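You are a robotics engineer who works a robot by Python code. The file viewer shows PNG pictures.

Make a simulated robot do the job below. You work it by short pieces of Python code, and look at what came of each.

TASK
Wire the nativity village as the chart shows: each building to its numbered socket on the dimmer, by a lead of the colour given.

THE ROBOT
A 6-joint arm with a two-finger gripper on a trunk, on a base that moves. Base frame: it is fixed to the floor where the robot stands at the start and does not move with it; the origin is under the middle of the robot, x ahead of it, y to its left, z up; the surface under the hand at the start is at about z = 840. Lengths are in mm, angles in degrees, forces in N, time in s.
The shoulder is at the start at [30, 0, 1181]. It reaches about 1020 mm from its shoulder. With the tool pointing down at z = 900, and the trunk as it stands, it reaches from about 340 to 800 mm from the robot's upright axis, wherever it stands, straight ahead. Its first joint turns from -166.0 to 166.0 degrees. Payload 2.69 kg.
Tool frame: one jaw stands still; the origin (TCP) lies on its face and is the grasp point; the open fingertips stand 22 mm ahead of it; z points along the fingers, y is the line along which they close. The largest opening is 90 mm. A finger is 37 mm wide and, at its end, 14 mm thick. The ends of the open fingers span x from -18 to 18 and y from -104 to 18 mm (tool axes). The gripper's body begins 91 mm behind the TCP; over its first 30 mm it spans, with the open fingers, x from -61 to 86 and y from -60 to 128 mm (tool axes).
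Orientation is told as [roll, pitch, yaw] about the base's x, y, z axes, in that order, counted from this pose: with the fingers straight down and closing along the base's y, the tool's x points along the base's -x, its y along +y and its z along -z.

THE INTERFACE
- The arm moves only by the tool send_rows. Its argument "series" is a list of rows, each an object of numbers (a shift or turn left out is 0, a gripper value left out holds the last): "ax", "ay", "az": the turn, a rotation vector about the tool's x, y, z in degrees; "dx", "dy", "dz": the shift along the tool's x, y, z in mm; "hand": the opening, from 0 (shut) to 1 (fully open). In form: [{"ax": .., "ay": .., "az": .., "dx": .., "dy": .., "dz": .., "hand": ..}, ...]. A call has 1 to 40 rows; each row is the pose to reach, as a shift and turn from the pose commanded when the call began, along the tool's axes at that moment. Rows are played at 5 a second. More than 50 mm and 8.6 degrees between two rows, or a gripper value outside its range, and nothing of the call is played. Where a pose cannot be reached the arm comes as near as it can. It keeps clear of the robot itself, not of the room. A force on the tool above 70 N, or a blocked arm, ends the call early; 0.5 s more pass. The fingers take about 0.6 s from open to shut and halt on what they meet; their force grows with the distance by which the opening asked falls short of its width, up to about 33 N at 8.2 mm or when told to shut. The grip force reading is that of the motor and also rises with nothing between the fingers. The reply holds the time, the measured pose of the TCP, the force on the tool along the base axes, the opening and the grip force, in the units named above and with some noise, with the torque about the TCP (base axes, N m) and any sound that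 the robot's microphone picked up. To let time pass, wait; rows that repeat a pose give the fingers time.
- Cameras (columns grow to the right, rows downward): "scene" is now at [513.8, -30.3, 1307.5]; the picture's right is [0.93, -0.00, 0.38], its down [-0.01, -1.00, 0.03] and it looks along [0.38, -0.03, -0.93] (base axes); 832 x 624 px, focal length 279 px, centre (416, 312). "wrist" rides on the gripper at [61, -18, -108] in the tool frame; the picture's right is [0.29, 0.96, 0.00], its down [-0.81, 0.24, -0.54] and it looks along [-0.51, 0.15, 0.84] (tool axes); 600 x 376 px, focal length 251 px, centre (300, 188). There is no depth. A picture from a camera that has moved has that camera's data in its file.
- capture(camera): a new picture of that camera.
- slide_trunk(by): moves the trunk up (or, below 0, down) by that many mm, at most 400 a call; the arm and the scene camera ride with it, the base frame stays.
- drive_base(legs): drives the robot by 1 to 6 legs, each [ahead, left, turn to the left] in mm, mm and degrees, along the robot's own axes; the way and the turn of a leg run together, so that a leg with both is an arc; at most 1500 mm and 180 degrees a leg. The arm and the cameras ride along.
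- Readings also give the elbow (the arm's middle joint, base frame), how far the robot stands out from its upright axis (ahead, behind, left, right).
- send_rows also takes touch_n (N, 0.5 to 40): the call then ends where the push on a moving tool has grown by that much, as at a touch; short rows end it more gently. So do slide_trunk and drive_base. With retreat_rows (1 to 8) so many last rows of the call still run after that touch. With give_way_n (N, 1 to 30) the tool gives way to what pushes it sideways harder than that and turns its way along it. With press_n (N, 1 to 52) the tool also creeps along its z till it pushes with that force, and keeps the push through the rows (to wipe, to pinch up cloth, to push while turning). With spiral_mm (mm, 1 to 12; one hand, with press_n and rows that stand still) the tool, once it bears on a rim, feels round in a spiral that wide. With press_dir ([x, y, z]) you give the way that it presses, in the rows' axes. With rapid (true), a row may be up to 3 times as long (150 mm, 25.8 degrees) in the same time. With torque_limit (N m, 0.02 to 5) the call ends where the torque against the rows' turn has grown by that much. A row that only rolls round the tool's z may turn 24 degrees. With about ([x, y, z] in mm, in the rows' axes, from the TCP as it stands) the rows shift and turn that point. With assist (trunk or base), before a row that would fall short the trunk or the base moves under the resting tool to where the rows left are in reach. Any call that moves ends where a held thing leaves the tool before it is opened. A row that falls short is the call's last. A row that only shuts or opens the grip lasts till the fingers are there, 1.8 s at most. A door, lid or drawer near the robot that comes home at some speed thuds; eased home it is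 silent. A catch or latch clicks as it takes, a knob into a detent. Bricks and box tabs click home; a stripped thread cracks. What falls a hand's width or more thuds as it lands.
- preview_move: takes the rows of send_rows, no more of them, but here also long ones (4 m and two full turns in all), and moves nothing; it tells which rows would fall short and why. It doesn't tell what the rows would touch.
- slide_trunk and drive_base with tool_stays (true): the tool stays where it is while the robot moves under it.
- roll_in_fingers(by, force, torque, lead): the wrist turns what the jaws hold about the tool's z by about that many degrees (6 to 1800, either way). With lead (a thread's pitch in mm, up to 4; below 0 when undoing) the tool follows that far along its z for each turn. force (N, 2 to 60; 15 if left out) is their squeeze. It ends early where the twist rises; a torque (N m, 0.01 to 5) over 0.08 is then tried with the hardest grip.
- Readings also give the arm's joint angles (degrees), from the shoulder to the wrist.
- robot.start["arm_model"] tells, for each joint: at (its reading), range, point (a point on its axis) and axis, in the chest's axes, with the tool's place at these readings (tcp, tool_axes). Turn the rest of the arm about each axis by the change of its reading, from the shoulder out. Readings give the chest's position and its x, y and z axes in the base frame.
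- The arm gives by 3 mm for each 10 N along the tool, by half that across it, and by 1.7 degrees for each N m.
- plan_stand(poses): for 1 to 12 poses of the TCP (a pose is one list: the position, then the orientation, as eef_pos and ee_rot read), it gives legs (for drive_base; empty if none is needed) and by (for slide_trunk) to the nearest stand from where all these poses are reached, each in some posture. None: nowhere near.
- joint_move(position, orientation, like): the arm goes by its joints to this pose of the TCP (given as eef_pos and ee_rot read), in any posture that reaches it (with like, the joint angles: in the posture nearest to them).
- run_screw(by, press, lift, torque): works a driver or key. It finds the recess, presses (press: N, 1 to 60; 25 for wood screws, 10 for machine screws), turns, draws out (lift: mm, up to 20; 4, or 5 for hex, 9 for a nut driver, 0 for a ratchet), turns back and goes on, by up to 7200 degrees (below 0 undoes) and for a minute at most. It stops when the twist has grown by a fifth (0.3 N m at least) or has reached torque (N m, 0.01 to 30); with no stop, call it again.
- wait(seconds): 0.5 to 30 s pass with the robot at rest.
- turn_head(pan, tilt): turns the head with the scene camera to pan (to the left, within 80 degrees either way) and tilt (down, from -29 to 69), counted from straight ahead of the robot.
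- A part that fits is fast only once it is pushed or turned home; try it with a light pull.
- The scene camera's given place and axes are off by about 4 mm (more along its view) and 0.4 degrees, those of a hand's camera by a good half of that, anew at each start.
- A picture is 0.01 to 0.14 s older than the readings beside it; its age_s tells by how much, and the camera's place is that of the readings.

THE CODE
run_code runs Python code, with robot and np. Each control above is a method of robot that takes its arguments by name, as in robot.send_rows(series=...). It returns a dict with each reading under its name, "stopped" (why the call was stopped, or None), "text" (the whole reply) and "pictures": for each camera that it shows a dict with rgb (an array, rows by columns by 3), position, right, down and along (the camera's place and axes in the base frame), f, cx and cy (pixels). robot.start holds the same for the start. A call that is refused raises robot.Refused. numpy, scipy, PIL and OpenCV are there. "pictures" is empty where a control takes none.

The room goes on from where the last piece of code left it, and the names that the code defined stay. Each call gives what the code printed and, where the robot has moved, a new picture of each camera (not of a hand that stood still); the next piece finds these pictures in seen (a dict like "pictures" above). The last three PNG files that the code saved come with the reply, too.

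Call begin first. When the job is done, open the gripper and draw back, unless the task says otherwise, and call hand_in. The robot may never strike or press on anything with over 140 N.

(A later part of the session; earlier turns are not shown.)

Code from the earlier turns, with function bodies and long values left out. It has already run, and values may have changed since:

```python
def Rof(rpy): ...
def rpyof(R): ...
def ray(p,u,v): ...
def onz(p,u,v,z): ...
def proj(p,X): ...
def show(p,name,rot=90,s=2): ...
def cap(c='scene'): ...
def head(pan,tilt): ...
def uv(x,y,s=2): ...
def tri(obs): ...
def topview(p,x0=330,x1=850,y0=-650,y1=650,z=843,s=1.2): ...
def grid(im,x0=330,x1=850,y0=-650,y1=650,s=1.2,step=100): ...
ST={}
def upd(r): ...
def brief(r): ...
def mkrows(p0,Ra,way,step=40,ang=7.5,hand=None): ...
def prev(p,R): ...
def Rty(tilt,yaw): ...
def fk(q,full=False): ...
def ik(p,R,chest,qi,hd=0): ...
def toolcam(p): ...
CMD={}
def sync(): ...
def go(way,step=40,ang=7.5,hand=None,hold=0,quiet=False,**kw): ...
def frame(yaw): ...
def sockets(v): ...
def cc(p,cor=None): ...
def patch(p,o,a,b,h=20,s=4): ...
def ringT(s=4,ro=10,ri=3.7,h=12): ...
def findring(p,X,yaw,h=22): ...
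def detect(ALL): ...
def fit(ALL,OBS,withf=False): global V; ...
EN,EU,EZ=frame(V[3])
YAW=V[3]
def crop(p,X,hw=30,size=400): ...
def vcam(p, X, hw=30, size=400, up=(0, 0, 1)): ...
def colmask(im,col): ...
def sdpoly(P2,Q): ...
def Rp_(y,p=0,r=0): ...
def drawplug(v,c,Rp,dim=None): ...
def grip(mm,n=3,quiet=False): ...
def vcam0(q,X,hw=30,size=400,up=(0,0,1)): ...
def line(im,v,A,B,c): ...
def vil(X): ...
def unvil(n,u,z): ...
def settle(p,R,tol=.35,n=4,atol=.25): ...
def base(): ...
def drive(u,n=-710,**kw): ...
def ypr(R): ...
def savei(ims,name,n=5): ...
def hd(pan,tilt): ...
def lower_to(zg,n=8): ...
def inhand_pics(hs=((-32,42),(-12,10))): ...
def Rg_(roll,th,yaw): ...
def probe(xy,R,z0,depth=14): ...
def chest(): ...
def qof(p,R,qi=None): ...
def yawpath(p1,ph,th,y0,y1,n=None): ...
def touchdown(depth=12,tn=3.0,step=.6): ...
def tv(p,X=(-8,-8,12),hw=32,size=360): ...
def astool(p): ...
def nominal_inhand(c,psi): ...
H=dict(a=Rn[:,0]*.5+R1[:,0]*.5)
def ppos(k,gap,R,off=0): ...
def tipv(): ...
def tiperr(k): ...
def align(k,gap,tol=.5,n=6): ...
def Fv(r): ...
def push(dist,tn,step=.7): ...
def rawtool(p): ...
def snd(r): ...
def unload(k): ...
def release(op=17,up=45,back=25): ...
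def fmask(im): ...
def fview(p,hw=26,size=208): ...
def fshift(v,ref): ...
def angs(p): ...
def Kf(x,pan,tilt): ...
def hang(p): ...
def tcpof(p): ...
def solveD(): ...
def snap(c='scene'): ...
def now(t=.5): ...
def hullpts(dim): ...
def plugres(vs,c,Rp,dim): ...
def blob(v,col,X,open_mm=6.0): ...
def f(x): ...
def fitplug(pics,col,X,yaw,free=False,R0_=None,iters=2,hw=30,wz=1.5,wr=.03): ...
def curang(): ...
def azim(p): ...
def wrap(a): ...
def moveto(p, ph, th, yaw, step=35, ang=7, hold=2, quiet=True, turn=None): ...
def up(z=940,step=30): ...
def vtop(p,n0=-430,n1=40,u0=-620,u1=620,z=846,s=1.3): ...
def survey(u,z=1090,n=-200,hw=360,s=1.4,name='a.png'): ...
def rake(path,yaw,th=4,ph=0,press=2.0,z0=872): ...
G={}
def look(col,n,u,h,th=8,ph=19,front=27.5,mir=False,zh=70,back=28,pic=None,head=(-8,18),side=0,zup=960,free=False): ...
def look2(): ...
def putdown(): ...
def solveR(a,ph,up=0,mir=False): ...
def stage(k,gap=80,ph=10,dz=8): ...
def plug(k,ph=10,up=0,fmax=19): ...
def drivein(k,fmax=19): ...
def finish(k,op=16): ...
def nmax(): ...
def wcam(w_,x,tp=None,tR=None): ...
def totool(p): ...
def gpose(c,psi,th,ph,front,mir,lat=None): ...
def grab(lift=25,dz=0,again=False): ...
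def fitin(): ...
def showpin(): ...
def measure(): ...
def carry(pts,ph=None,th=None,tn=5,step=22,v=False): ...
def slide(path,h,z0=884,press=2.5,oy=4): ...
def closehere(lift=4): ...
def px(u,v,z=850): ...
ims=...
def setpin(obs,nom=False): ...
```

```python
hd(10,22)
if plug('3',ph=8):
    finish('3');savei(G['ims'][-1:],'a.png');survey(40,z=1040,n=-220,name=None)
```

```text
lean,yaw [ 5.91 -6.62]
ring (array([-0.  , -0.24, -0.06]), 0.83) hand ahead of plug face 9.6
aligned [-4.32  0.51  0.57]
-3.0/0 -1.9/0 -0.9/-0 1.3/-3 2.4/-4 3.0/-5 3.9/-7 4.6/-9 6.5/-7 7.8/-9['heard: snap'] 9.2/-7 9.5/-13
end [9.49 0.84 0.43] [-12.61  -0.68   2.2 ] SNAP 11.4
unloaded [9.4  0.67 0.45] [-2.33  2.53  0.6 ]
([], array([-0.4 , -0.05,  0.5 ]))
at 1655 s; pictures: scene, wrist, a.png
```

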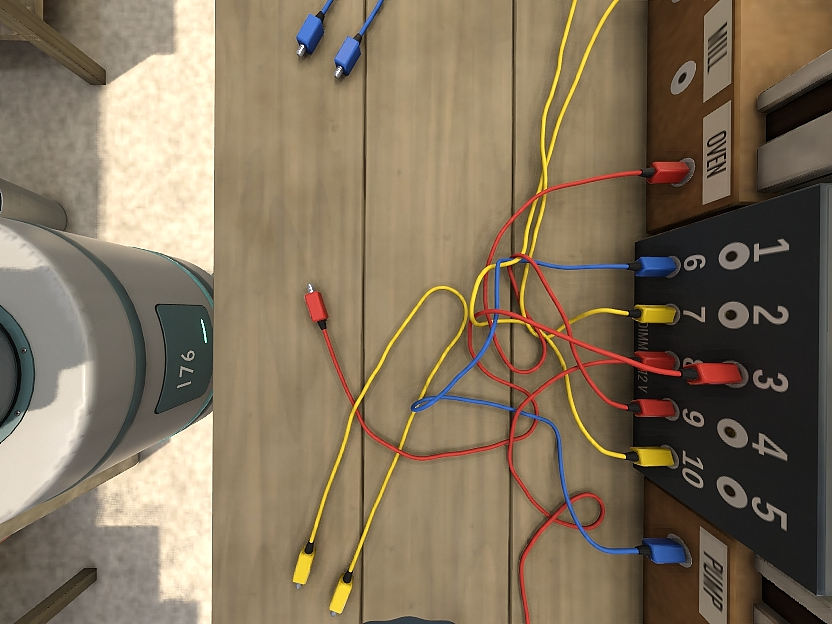

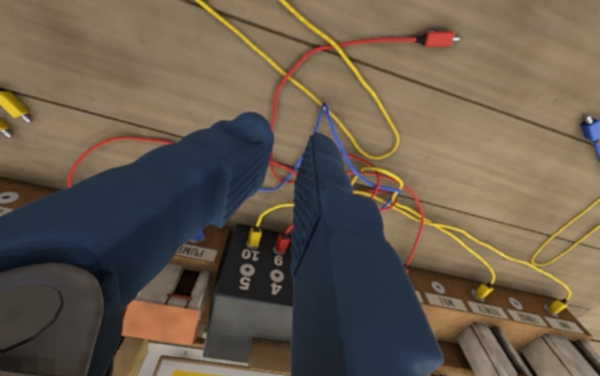

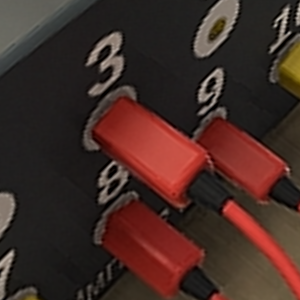

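```python
drive(170);now();sync()
look('R',*px(315,306),106,th=9,zup=1000);look2();ims=G['ims'][2:]
hd(10,25)
if grab(lift=35):
    ims+=G['ims'][1:]
    if carry([(-270,130,890,85),(-200,230,895,60),(-150,320,895,55),(-125,375,895,30)],ph=10,tn=4,v=True): stage('FORGE',ph=10,dz=15);ims+=G['ims'];hd(50,42)
savei(ims[:3],'b.png');savei(ims[3:] or ims,'a.png')
```

```text
base [102.0, 164.4, -7.0] [-715.  161.    0.] t=1656.5 pos=[586.0, 54.3, 1038.6] rot=[-0.1, -0.4, -6.8] F=[-0.2, 0.3, -0.3] open=16.4 grip=0.0 q=[6.2, 8.8, 0.0, 105.5, -0.1, 65.1, -6.3] stop=None
coarse [-307.71   44.6   847.7 ] 108.5 0.11
nmax up -157.1 [19.5, 14.1, 0.0, 101.1, -4.9, 85.0, -128.0]
fine [-307.62   44.89  848.52] 107.9 [ 2.85 -2.08] 0.11 nmax -158.1
down: fwd,left,z [ 1.03 -1.43 -0.58] [0.3, -0.5, 0.6] touch
opening 10.9 32.9 [-0.2, 0.2, -0.6]
(-270, 130) pull 0.15980535978169436 0.17135415660276007 -0.23 10.9
(-200, 230) pull -0.002409913100849371 -0.060779867710010316 -0.24 10.9
(-150, 320) pull 0.0025976965321143153 -0.10046517791118992 0.16 10.9
(-125, 375) pull 0.02234645991707164 -0.017338850284107955 -0.05 10.9
in hand [-11.39  -7.79  14.38] nominal [-10.57  -7.3   15.18] rel [ 0.78  2.63 -1.71] tip [-33.82  -9.05  18.79] 0.1
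at 1719 s; pictures: scene, wrist, b.png, a.png
```

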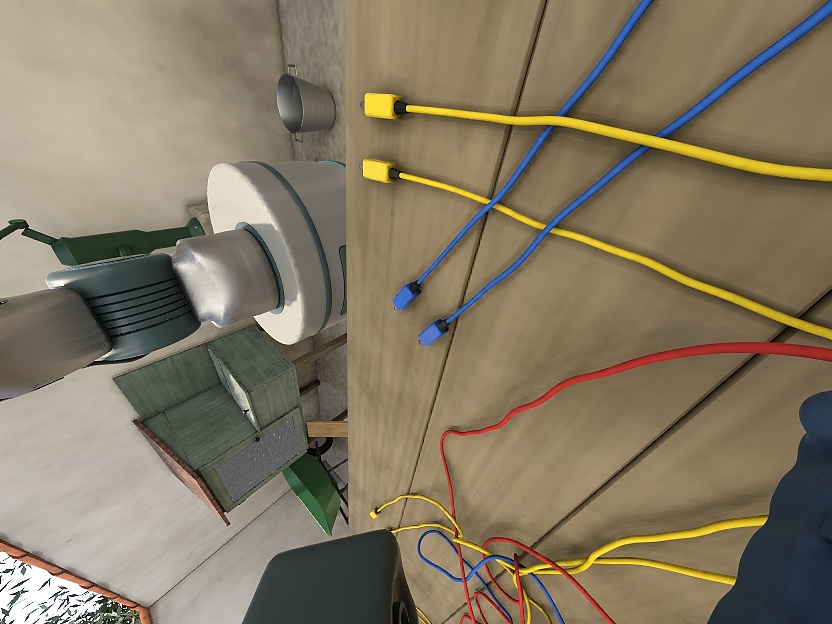

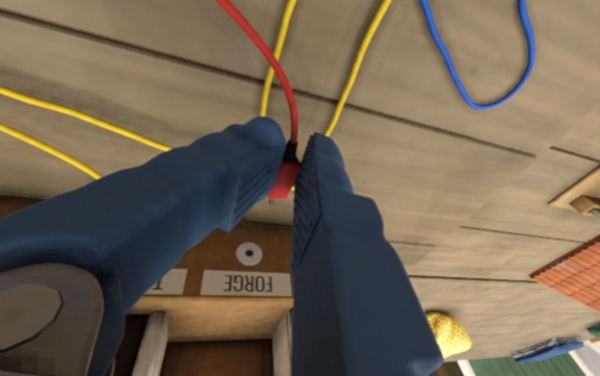

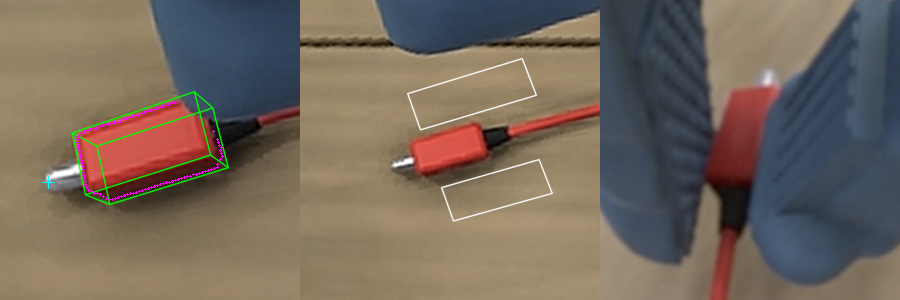

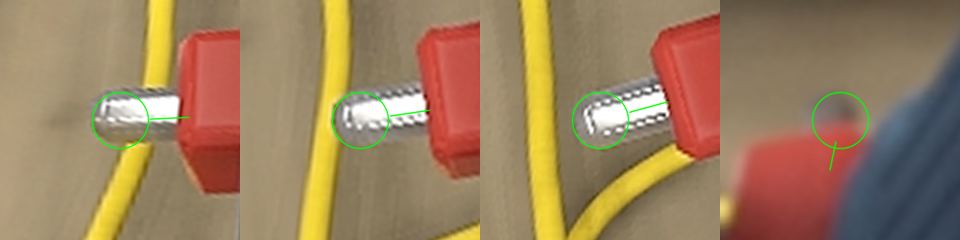

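```python
setpin({0:(121,116),1:(120,116),2:(120,117),3:(120,120)})
hd(12,22)
if plug('FORGE',ph=8,up=.5):
    finish('FORGE');savei(G['ims'][-1:],'a.png');survey(200,z=1100,n=-200,hw=400,s=1.3,name='b.png')
```

```text
tip [-33.74  -9.18  18.42] axis [-0.98 -0.05  0.17] resid 1.3
lean,yaw [10.85 -5.49]
ring (array([-0.  , -0.47, -0.08]), 0.8) hand ahead of plug face -0.0
aligned [-4.81 -0.3  -0.45]
-3.9/0 -1.4/-0 -0.4/-1 1.3/0 2.1/-2 3.5/-4 3.9/-6 4.3/-6 5.4/-8 6.0/-10 8.4/-8 8.7/-8['heard: snap'] 9.7/-9 9.9/-16
end [ 9.94 -0.65 -0.03] [-15.66  -1.27   0.9 ] SNAP 10.1
unloaded [ 9.95 -1.01  0.41] [-2.37 -0.4   0.7 ]
([], array([ 0.1 , -0.79,  0.4 ]))
at 1761 s; pictures: scene, wrist, a.png, b.png
```

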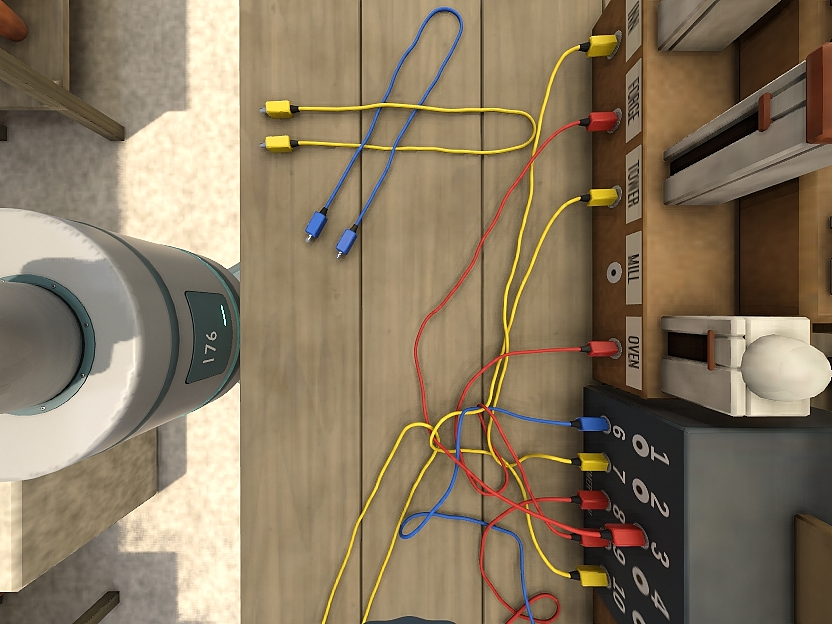

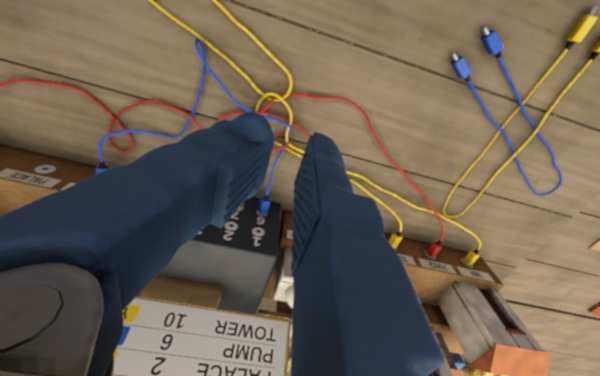

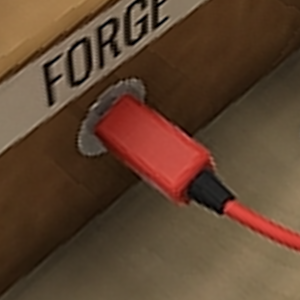

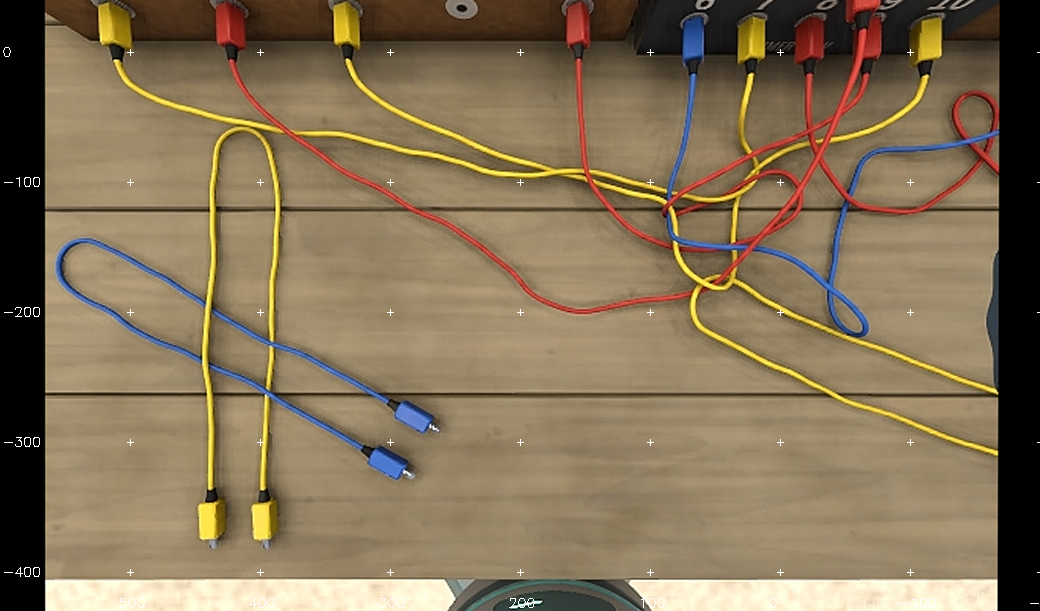

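```python
look('B',-280,281,-115,th=9,zup=1000);look2();ims=G['ims'][2:]
hd(10,25)
if grab(lift=35):
    ims+=G['ims'][1:]
    if carry([(-250,220,890,-70),(-170,215,898,-15)],ph=10,tn=4): stage('MILL',ph=10,dz=18);ims+=G['ims']
savei(ims[:3],'b.png');savei(ims[3:] or ims,'a.png')
```

```text
coarse [-279.88  279.74  847.69] -116.9 0.3
nmax up -165.1 [-30.5, 3.5, 0.0, 104.8, -22.1, 70.0, 153.5]
fine [-279.6   280.59  849.81] -120.0 [-0.68 -6.99] 0.16 nmax -166.1
down: fwd,left,z [0.25 0.16 0.76] [0.0, 0.0, 0.2] NO TOUCH
t=1791.4 pos=[562.3, 238.5, 873.3] rot=[17.7, -9.0, -126.6] F=[1.2, -0.1, 0.2] open=0.1 grip=23.6 q=[-28.1, 17.8, 0.0, 125.9, -32.6, 38.7, 172.5] stop=stopped in row 3: the held thing left the tool; the commanded pose is now the measured one err [  1.52   0.99 -26.81]
opening 0.1 23.5 [0.0, -0.1, 0.1]
at 1792 s; pictures: scene, wrist, b.png, a.png
```

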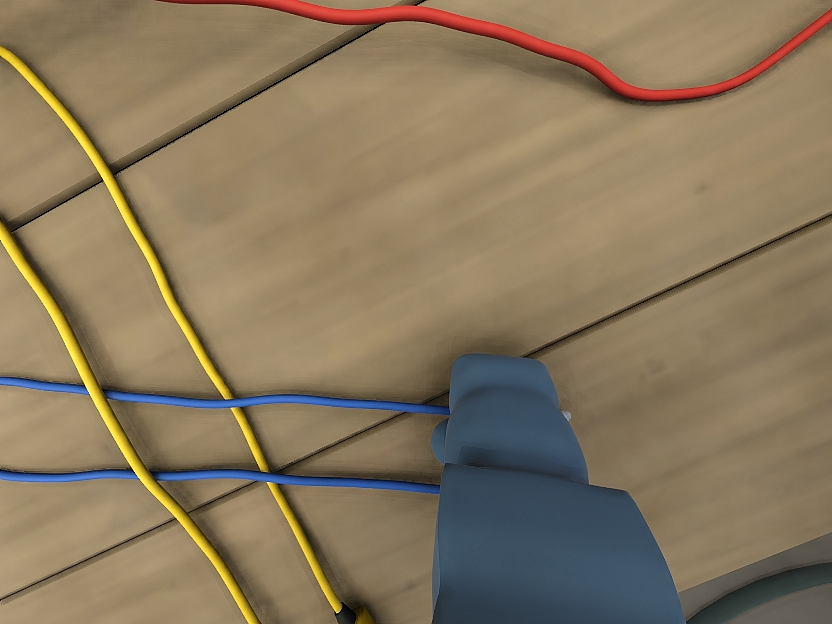

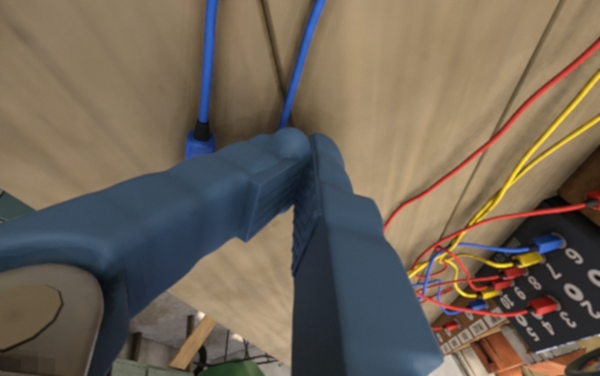

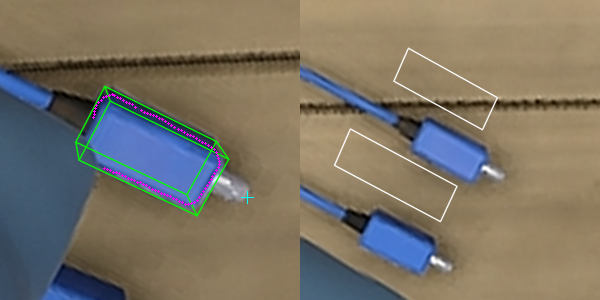

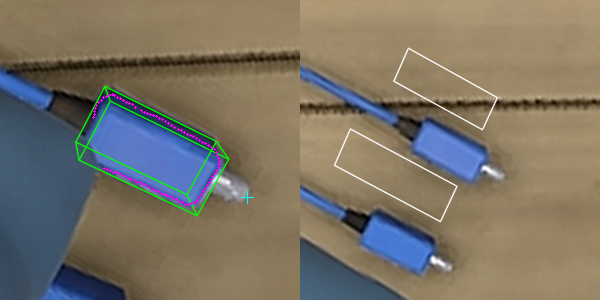

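```python
go([(CMD['p']+EZ*60,CMD['R'])],step=15,quiet=True);grip(17,2,quiet=True)
up(980);moveto(unvil(-230,200,1000),0,0,YAW);drive(370);now();sync()
survey(290,z=1000,n=-270,name=None)
_td=touchdown
def touchdown(depth=12,tn=3.0,step=.6):
    o=_td(depth,tn,step)
    if not o[0]: o=_td(5,tn,step)
    return o
look('B',-280,281,-118,th=8.5,zup=1000);look2()
```

```text
base [136.8, 373.1, -7.3] [-706.  372.    0.] t=1801.2 pos=[619.1, 347.5, 997.8] rot=[0.0, 0.1, -7.7] F=[0.8, -0.6, -0.2] open=16.9 grip=0.1 q=[-4.7, 9.8, 0.0, 111.0, 0.1, 59.2, 5.0] stop=None
coarse [-282.6   281.99  847.7 ] -118.7 0.08
nmax up -166.4 [-2.4, -0.6, 0.0, 125.9, -24.2, 44.5, 135.2]
fine [-282.87  281.9   848.05] -119.3 [ 5.59 -6.17] 0.11 nmax -167.4
at 1817 s; pictures: scene, wrist, a.png
```

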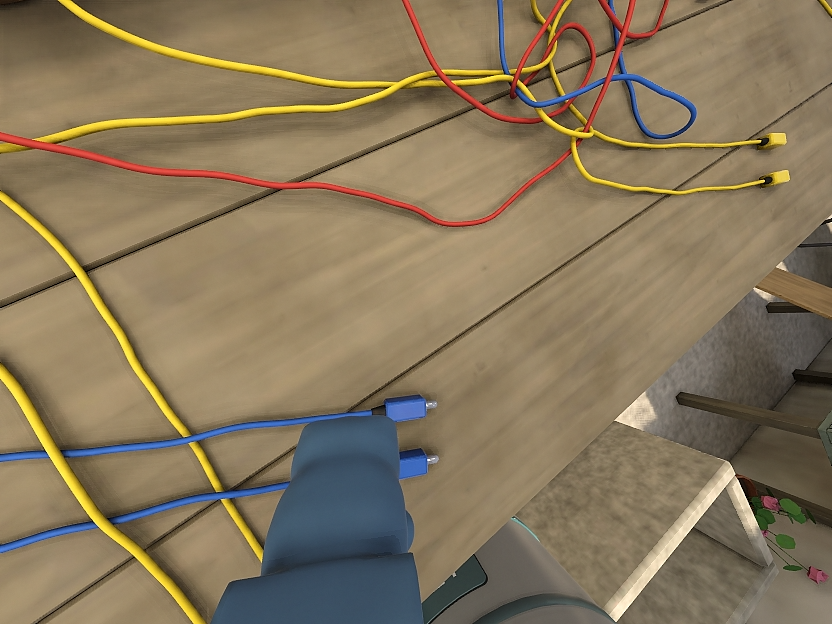

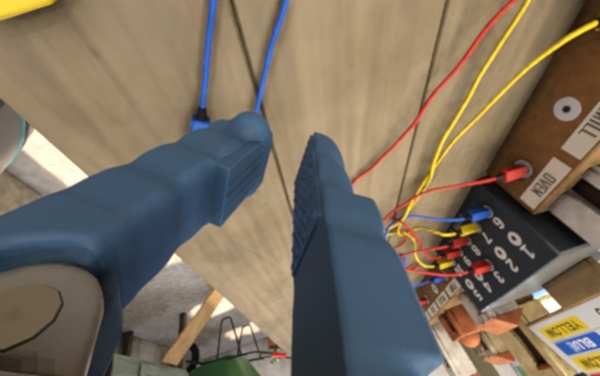

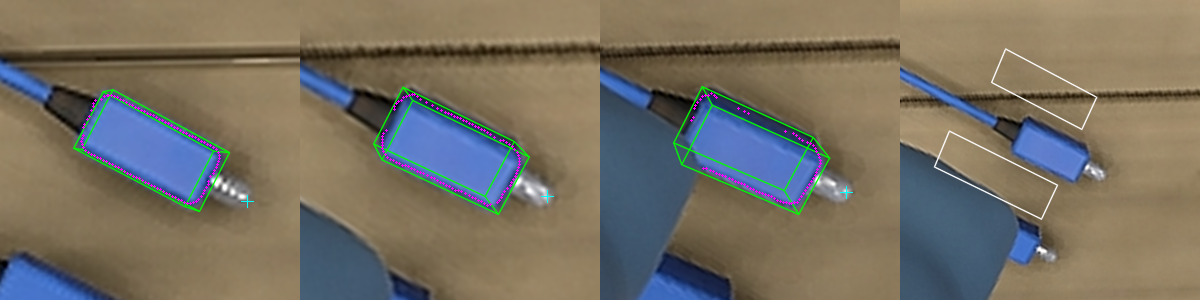

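```python
hd(10,25);ims=[]
if grab(lift=30):
    ims+=G['ims'];print(ST['r']['joint angles'],ST['r']['ee_rot'])
    if carry([(-250,220,890,-70),(-170,215,898,-15)],ph=10,tn=4): stage('MILL',ph=10,dz=18);ims=G['ims']
savei(ims or G['ims'],'a.png')
```

```text
down: fwd,left,z [ 0.14 -0.41 -0.42] [0.3, -2.0, 1.2] touch
opening 10.2 33.3 [0.7, 0.2, 0.5]
[1.4, 8.8, 0.0, 135.4, -36.8, 27.4, 148.1] [18.8, -8.6, -126.6]
in hand [-12.22  -7.83  15.36] nominal [-12.34  -7.3   15.52] rel [-0.79 -2.4   0.59] tip [-34.98  -8.87  17.62] 0.48
at 1853 s; pictures: scene, wrist, a.png
```

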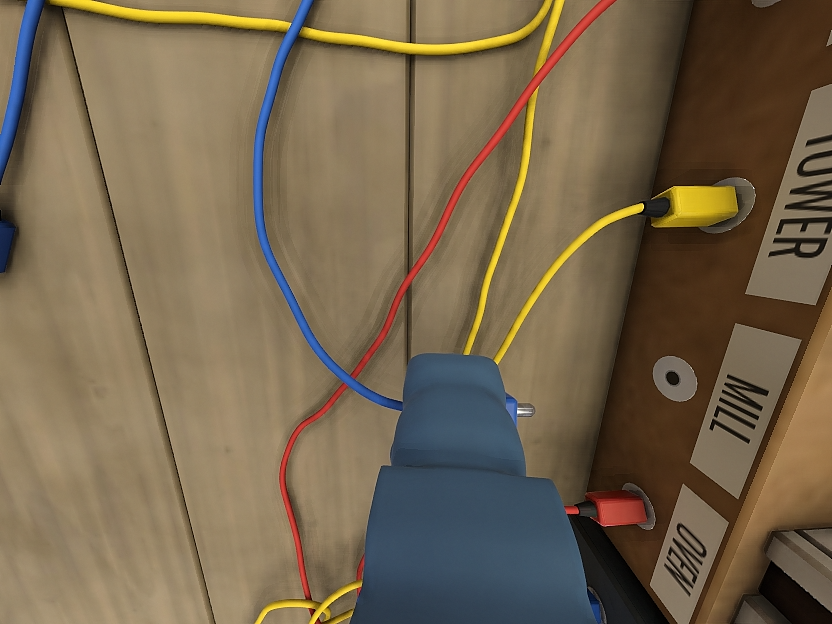

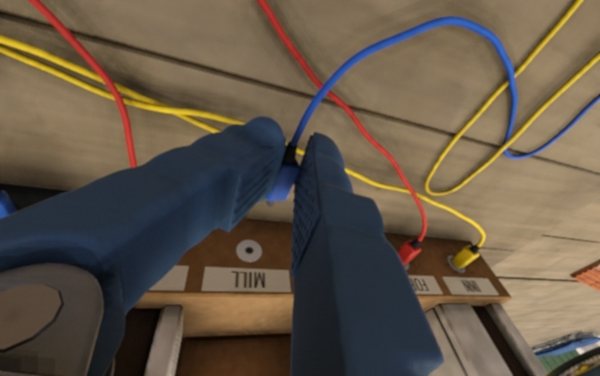

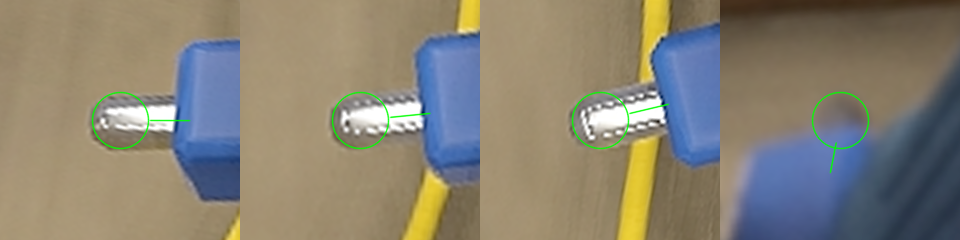

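```python
H['a']=G['Rn'][:,0].copy()
hd(15,24)
if plug('MILL',ph=8,up=1):
    finish('MILL');savei(G['ims'][-1:],'a.png');survey(300,z=1030,n=-230,name=None)
```

```text
lean,yaw [ 9.48 -5.73]
ring (array([-0.  , -0.25, -0.1 ]), 0.81) hand ahead of plug face 2.8
aligned [-4.71 -0.37 -0.49]
-3.3/-0 -2.4/1 -1.4/-1 1.2/-3 2.3/-3 2.6/-3 3.5/-6 4.5/-8 5.5/-11 7.2/-7 8.5/-8['heard: snap'] 9.4/-9 9.7/-13
end [ 9.67 -0.7   1.02] [-13.09   0.67   0.7 ] SNAP 10.2
unloaded [ 9.33 -0.54  0.95] [-2.75 -1.36  1.5 ]
([], array([ 0.03, -0.2 ,  0.4 ]))
at 1889 s; pictures: scene, wrist, a.png
```

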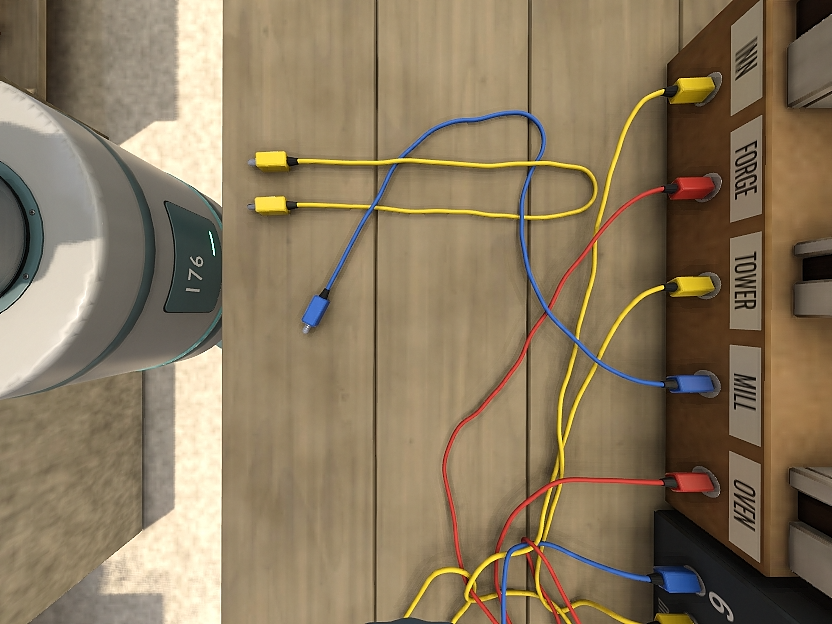

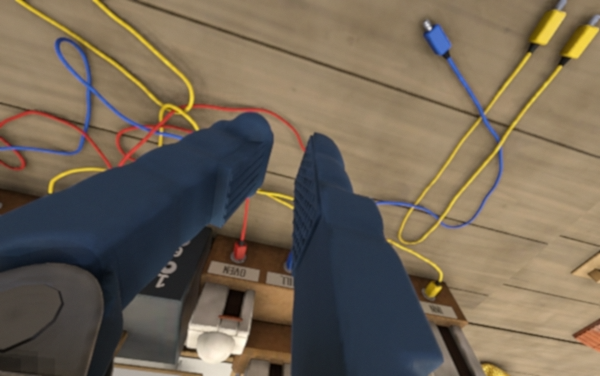

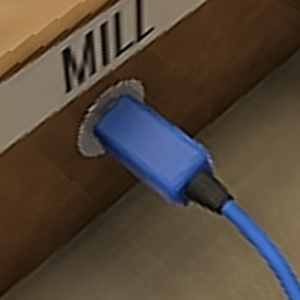

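```python
look('B',*px(315,310),-118,th=6,zup=1000);look2();ims=G['ims'][2:]
hd(10,25)
if grab(lift=30):
    if carry([(-290,190,885,-90),(-240,60,915,-65),(-170,55,940,-15)],ph=10,tn=4): stage('1',ph=10,dz=10);ims=G['ims']
savei(ims,'a.png')
```

```text
coarse [-318.77  299.03  847.68] -118.5 0.09
nmax up -207.4 [-3.8, -8.6, 0.0, 128.9, -20.2, 47.9, 132.9]
fine [-318.37  298.74  848.94] -119.3 [ 5.13 -9.16] 0.14 nmax -206.4
down: fwd,left,z [ 0.71  0.94 -0.27] [-0.5, 0.0, 0.7] touch
opening 11.2 32.6 [1.3, 0.6, -0.9]
in hand [-13.85  -7.94  13.11] nominal [-12.25  -7.3   14.08] rel [ 0.53  0.45 -1.72] tip [-36.6   -8.67  15.58] 0.12
at 1944 s; pictures: scene, wrist, a.png
```

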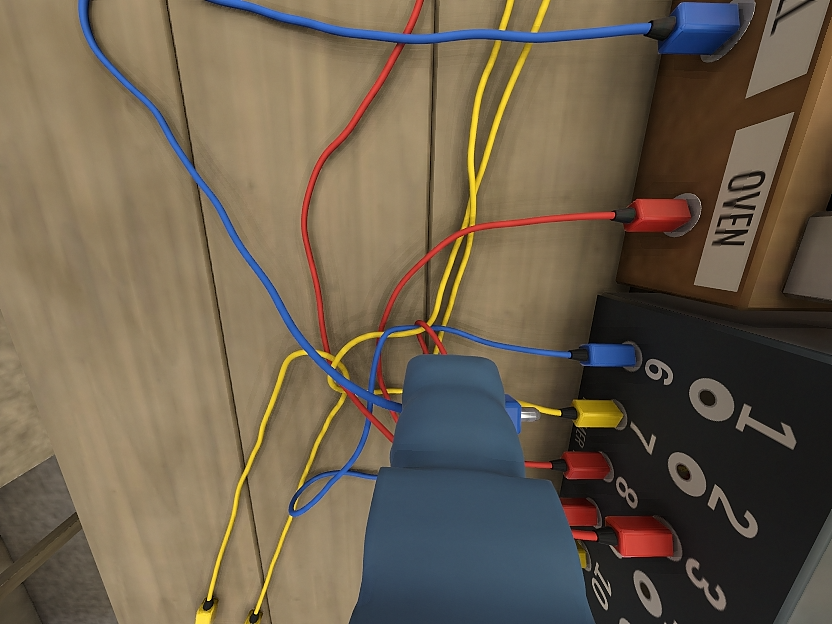

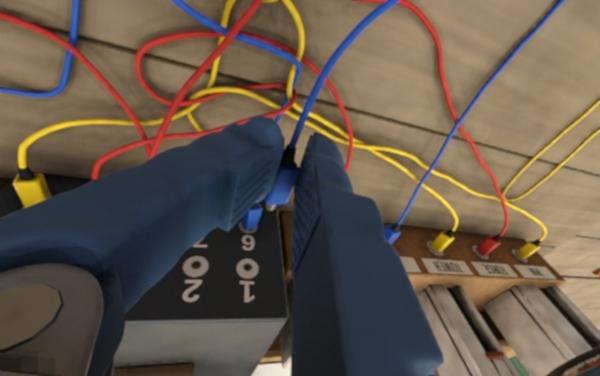

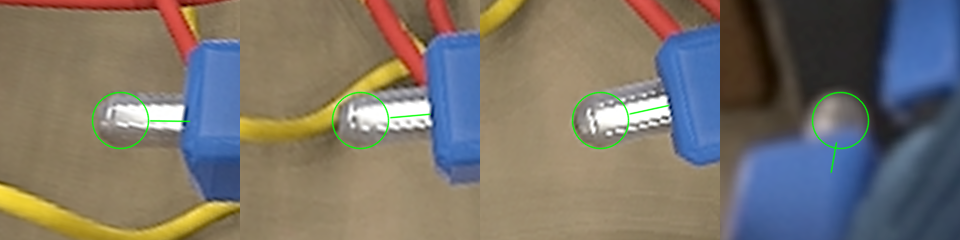

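```python
hd(12,22)
if plug('1',ph=8):
    finish('1');savei(G['ims'][-1:],'a.png');up(1020);moveto(unvil(-230,300,1060),0,0,YAW);drive(-150);now();sync();survey(-230,z=1120,n=-200,hw=420,s=1.3,name='b.png')
```

```text
lean,yaw [ 6.17 -6.08]
ring (array([ 0.  , -0.4 , -0.11]), 0.83) hand ahead of plug face 9.1
aligned [-4.14  0.31  0.43]
-1.8/-1 -1.6/0 0.2/-1 1.8/-2 2.6/-4 3.7/-7 4.1/-7 4.9/-9 6.9/-7 8.2/-8['heard: snap'] 9.7/-7 10.0/-12
end [ 9.97 -0.75  0.58] [-12.09  -1.63   0.3 ] SNAP 11.2
unloaded [10.39 -1.04  0.88] [-3.93 -3.22 -1.1 ]
([], array([-0.26, -0.34,  0.2 ]))
base [64.8, -134.5, -8.1] [-714. -140.    0.] t=1983.0 pos=[531.1, -269.3, 1059.3] rot=[0.2, -0.3, -7.7] F=[0.6, 0.5, 0.6] open=16.1 grip=0.0 q=[9.0, 6.8, 0.0, 104.8, 0.3, 68.1, -9.3] stop=None
at 1987 s; pictures: scene, wrist, a.png, b.png
```

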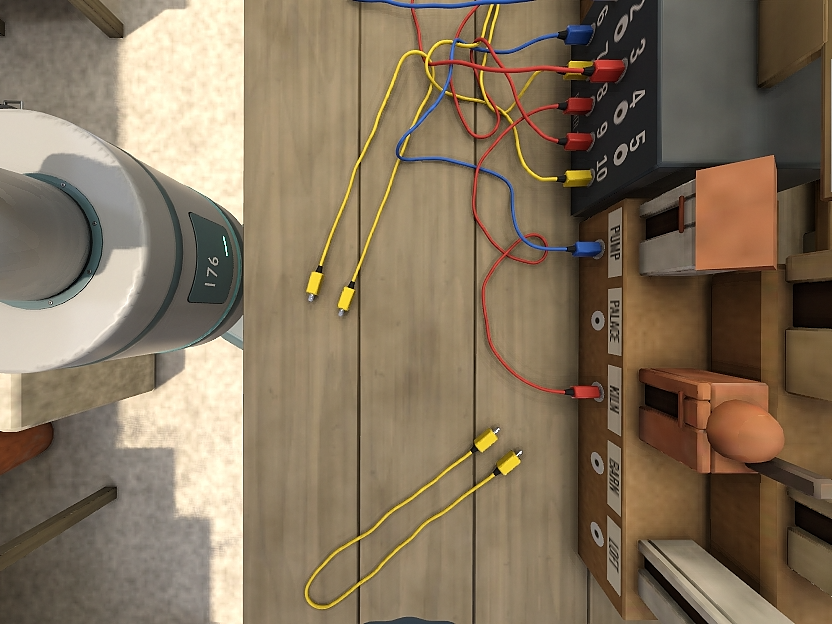

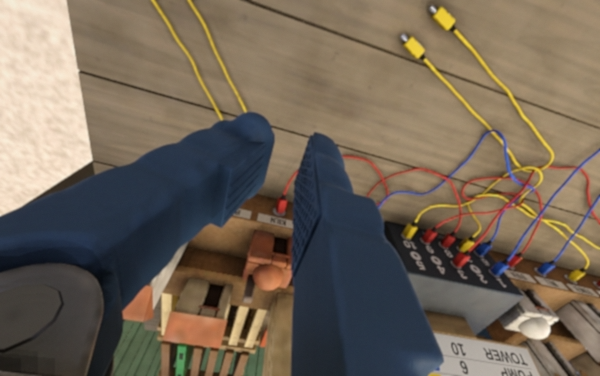

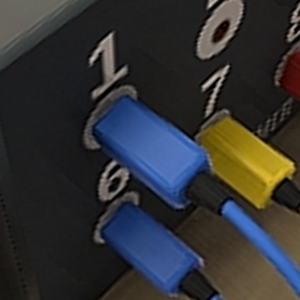

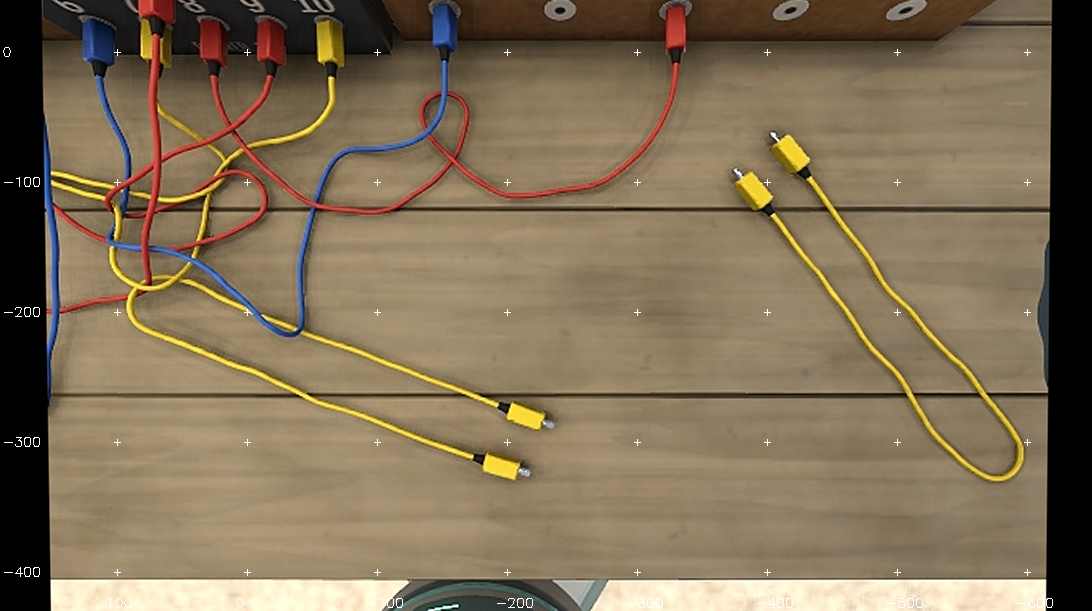

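```python
moveto(unvil(-230,-140,1030),0,0,YAW);drive(-60);now();sync()
look('Y',-279,-215,-108,th=6,zup=1000);look2();ims=G['ims'][2:];print(ST['r']['joint angles'])
hd(10,25)
if grab(lift=35):
    if carry([(-215,-200,915,-50),(-150,-110,945,20),(-130,10,955,20)],ph=8,tn=4): stage('2',ph=5,dz=22);ims=G['ims']
savei(ims,'a.png')
```

```text
base [83.0, -58.9, -7.9] [-706.  -63.    0.] t=1990.7 pos=[559.7, -115.5, 1027.4] rot=[0.0, -0.2, -7.2] F=[0.7, -0.3, 0.0] open=16.1 grip=0.0 q=[-0.6, 8.2, 0.0, 108.1, 0.1, 63.5, -0.1] stop=None
coarse [-279.71 -214.48  847.54] -111.2 0.16
nmax up -170.9 [9.8, -3.2, 0.0, 123.8, -13.5, 42.3, 108.4]
fine [-279.58 -214.64  847.61] -110.5 [-0.14  3.04] 0.15 nmax -171.9
[10.0, 4.4, 0.0, 132.0, -20.0, 27.1, 116.1]
down: fwd,left,z [-0.22 -2.79 -0.17] [-0.6, -0.8, 1.5] touch
opening 10.8 32.6 [0.2, -0.5, -0.3]
in hand [-13.19  -7.    13.16] nominal [-13.45  -7.3   14.35] rel [ 0.09 -1.    8.43] tip [-36.01  -7.52  15.02] 0.21
at 2045 s; pictures: scene, wrist, a.png
```

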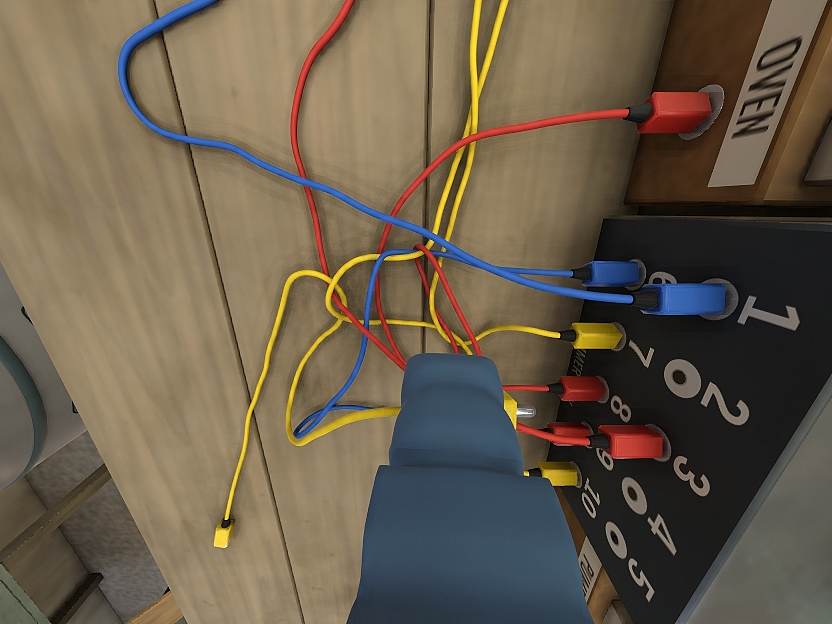

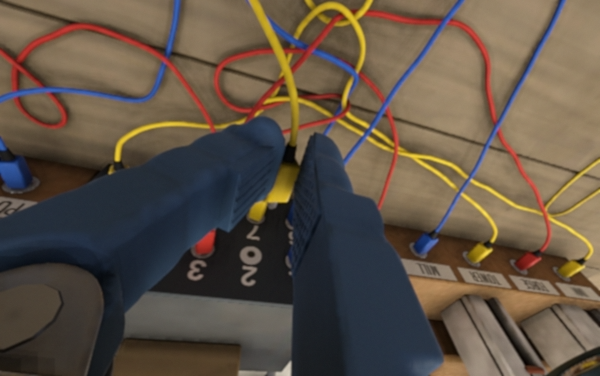

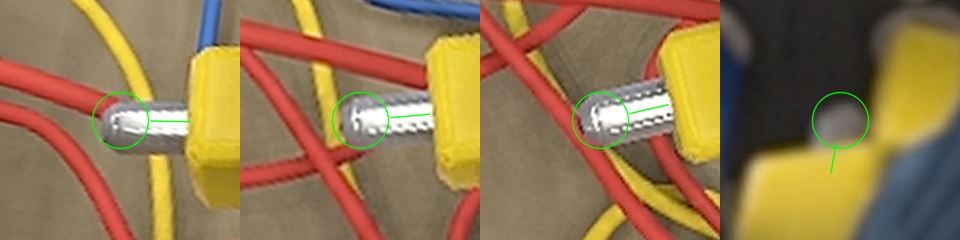

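```python
setpin({0:(129,126),1:(128,120),2:(127,119),3:(118,128)},nom=True)
hd(12,22)
if plug('2',ph=3):
    finish('2',op=15);savei(G['ims'][-1:],'a.png');up(1020);survey(-120,z=1050,n=-220,name=None)
```

```text
tip [-35.19  -7.49  15.4 ] axis [-1.   -0.02  0.1 ] resid 2.6
lean,yaw [ 5.6  -6.35]
ring (array([-0.  , -0.19, -0.03]), 0.83) hand ahead of plug face 13.2
aligned [-3.28 -0.6  -0.02]
-1.8/1 -0.7/-0 0.5/-1 1.3/-1 2.2/-3 3.2/-5 3.3/-6 4.5/-8 5.2/-10 7.9/-7 8.3/-8['heard: snap'] 9.4/-9 9.6/-12
end [9.59 0.54 0.53] [-12.09  -0.82   3.3 ] SNAP 10.8
unloaded [9.89 0.66 0.7 ] [-3.6   0.55 -0.9 ]
([], array([0.38, 0.15, 0.4 ]))
at 2084 s; pictures: scene, wrist, a.png
```

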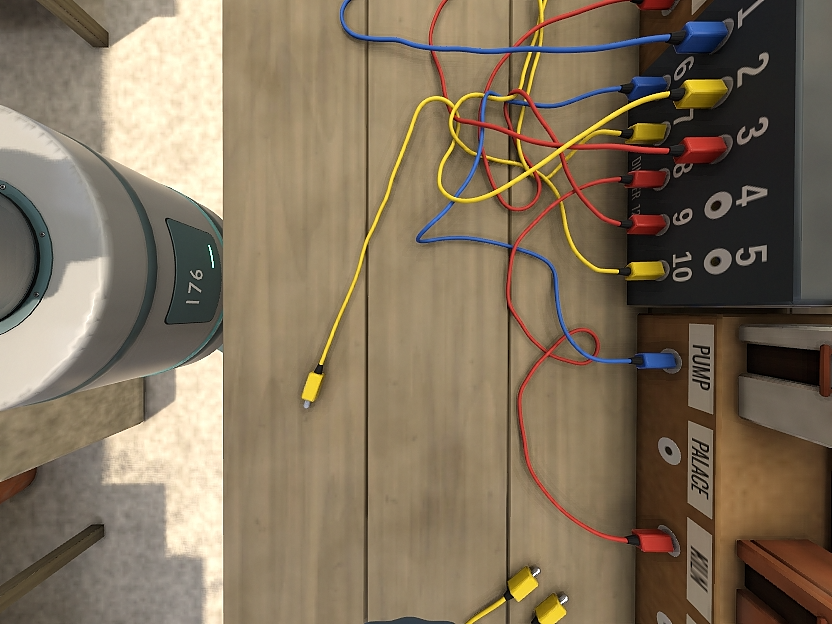

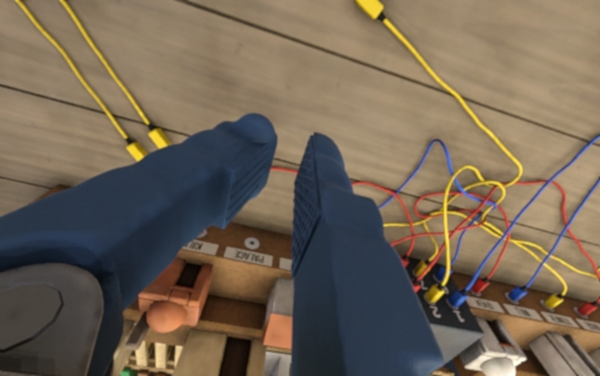

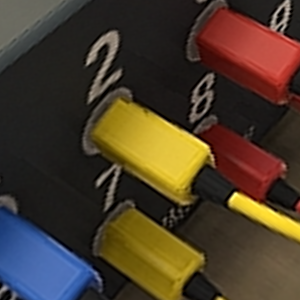

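```python
look('Y',*px(312,386),-106,th=9,zup=1000);look2();ims=G['ims'][2:]
hd(10,25)
if grab(lift=35):
    if carry([(-250,-235,890,-70),(-165,-245,898,-30)],ph=10,tn=4,v=True): stage('PALACE',ph=10,dz=15);ims=G['ims']
savei(ims,'a.png')
```

```text
coarse [-316.52 -190.67  847.59] -110.1 0.1
nmax up -205.6 [4.8, -9.8, 0.0, 127.0, -18.0, 47.4, 113.5]
fine [-316.57 -190.59  847.06] -112.2 [11.83 -3.55] 0.27 nmax -203.6
down: fwd,left,z [ 0.01  1.   -0.45] [-0.6, -0.1, 0.7] touch
opening 10.8 33.1 [-0.2, -0.7, 0.5]
(-250, -235) pull -0.0648172500816305 0.2740414641835344 0.08 10.8
(-165, -245) pull 0.013207576196855307 0.3746005338103568 -0.28 10.8
in hand [-12.95  -6.62  12.41] nominal [-12.08  -7.3   15.73] rel [-1.19  0.06 23.66] tip [-35.57  -8.12  15.67] 0.21
at 2133 s; pictures: scene, wrist, a.png
```

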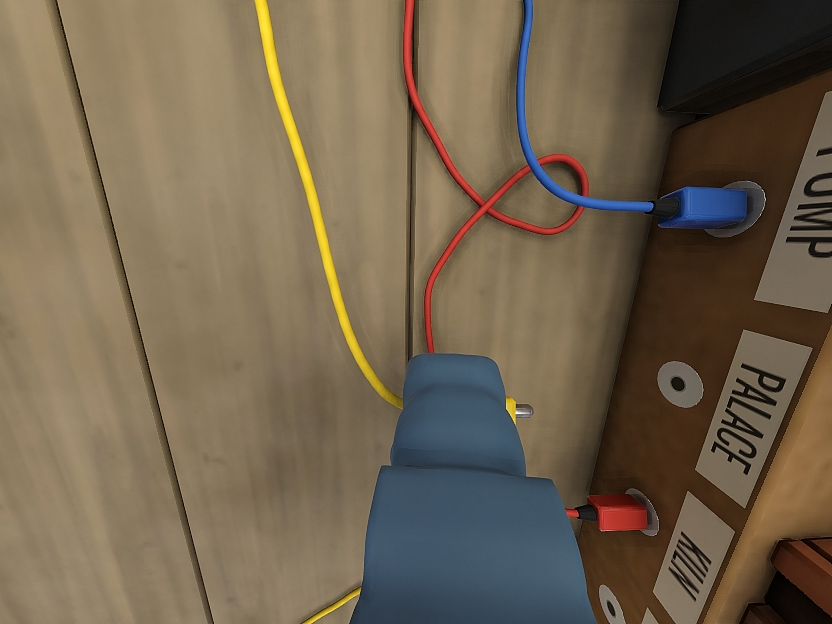

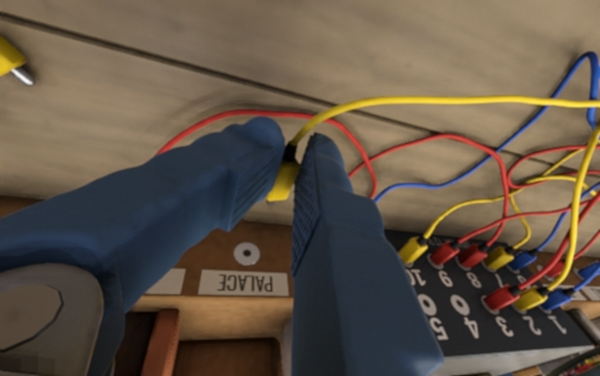

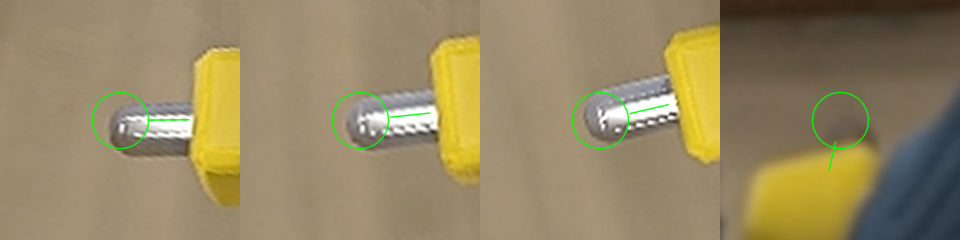

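```python
setpin({0:(134,129),1:(133,123),2:(131,117),3:(128,144)},nom=True)
hd(15,24)
if plug('PALACE',ph=8,up=1.5):
    finish('PALACE');savei(G['ims'][-1:],'b.png');up(1000);moveto(unvil(-230,-200,1030),0,0,YAW);drive(-220);now();sync()
    survey(-380,z=1020,n=-160,name=None)
    look('Y',-106,-388,35,th=8,zup=1020);look2()
```

```text
tip [-34.17  -9.05  17.57] axis [-0.99 -0.04  0.15] resid 0.8
lean,yaw [10.22 -6.38]
ring (array([-0.  ,  0.16, -0.26]), 0.81) hand ahead of plug face 5.1
aligned [-5.19 -0.1   0.1 ]
-3.9/-0 -2.6/0 -1.7/0 -0.4/-1 0.8/-2 1.4/-2 2.5/-5 3.8/-6 4.4/-8 5.4/-10 8.2/-8['heard: snap'] 9.0/-9 9.5/-13
end [9.55 0.28 0.32] [-12.52   2.55   1.4 ] SNAP 10.8
unloaded [8.93 0.12 0.33] [-2.21  0.73 -1.1 ]
([], array([-0.41,  0.05, -0.2 ]))
base [60.0, -209.5, -7.7] [-710. -215.    0.] t=2170.8 pos=[515.2, -403.4, 1030.8] rot=[-0.2, -0.3, -6.8] F=[0.6, 0.4, -0.5] open=15.6 grip=0.1 q=[16.5, 10.0, 0.0, 105.4, 0.0, 64.2, -17.2] stop=None
coarse [-107.32 -388.53  847.73] 41.9 0.15
nmax up -56.2 [26.0, 33.7, 0.0, 73.6, 14.3, 87.6, -72.0]
fine [-107.2  -388.54  847.59] 41.0 [ 1.23 -3.36] 0.24 nmax -54.2
at 2184 s; pictures: scene, wrist, b.png, a.png
```

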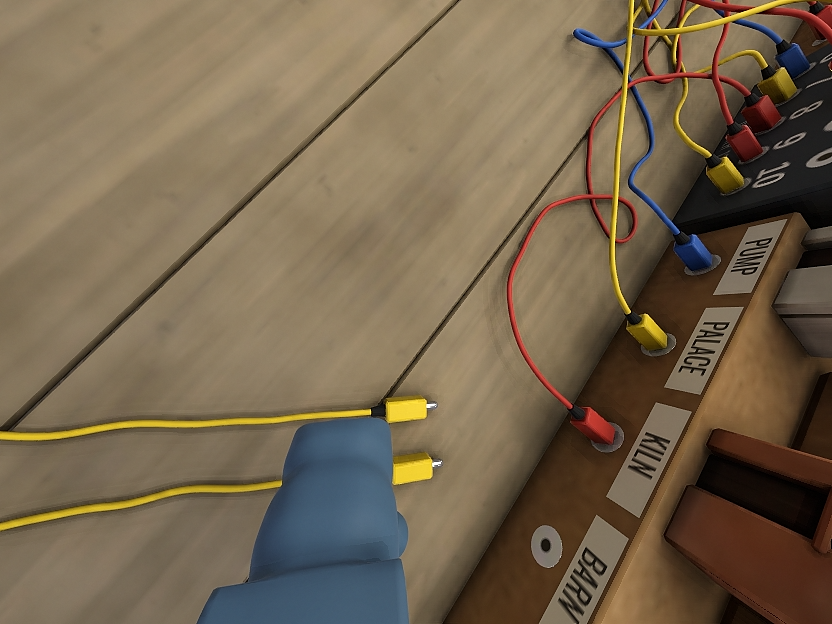

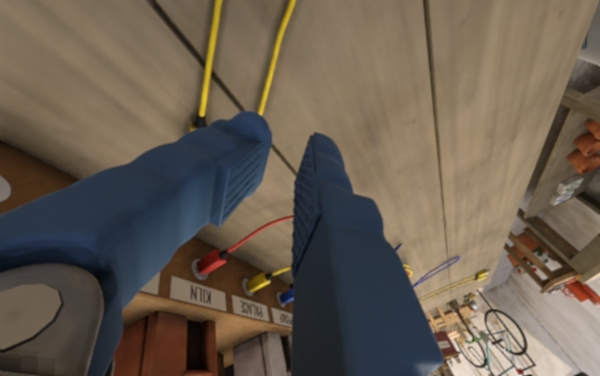

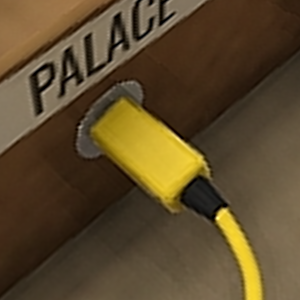

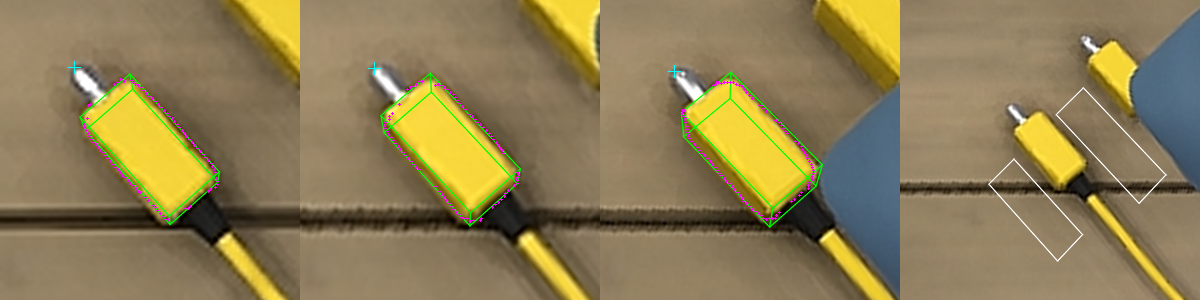

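```python
hd(10,25);ims=[]
if grab(lift=35):
    if carry([(-150,-320,905,65),(-160,-200,935,60),(-140,-100,945,20)],ph=8,tn=4): stage('5',ph=8,dz=15);ims=G['ims']
savei(ims or G['ims'],'a.png')
```

```text
down: fwd,left,z [-0.01 -0.41 -0.28] [-1.1, 0.4, 1.6] touch
opening 10.3 33.1 [-0.6, 0.4, 1.1]
in hand [-13.2   -6.54  12.95] nominal [-12.28  -7.3   15.12] rel [ 1.66 -0.47  6.59] tip [-35.91  -6.99  15.84] 0.25
at 2227 s; pictures: scene, wrist, a.png
```

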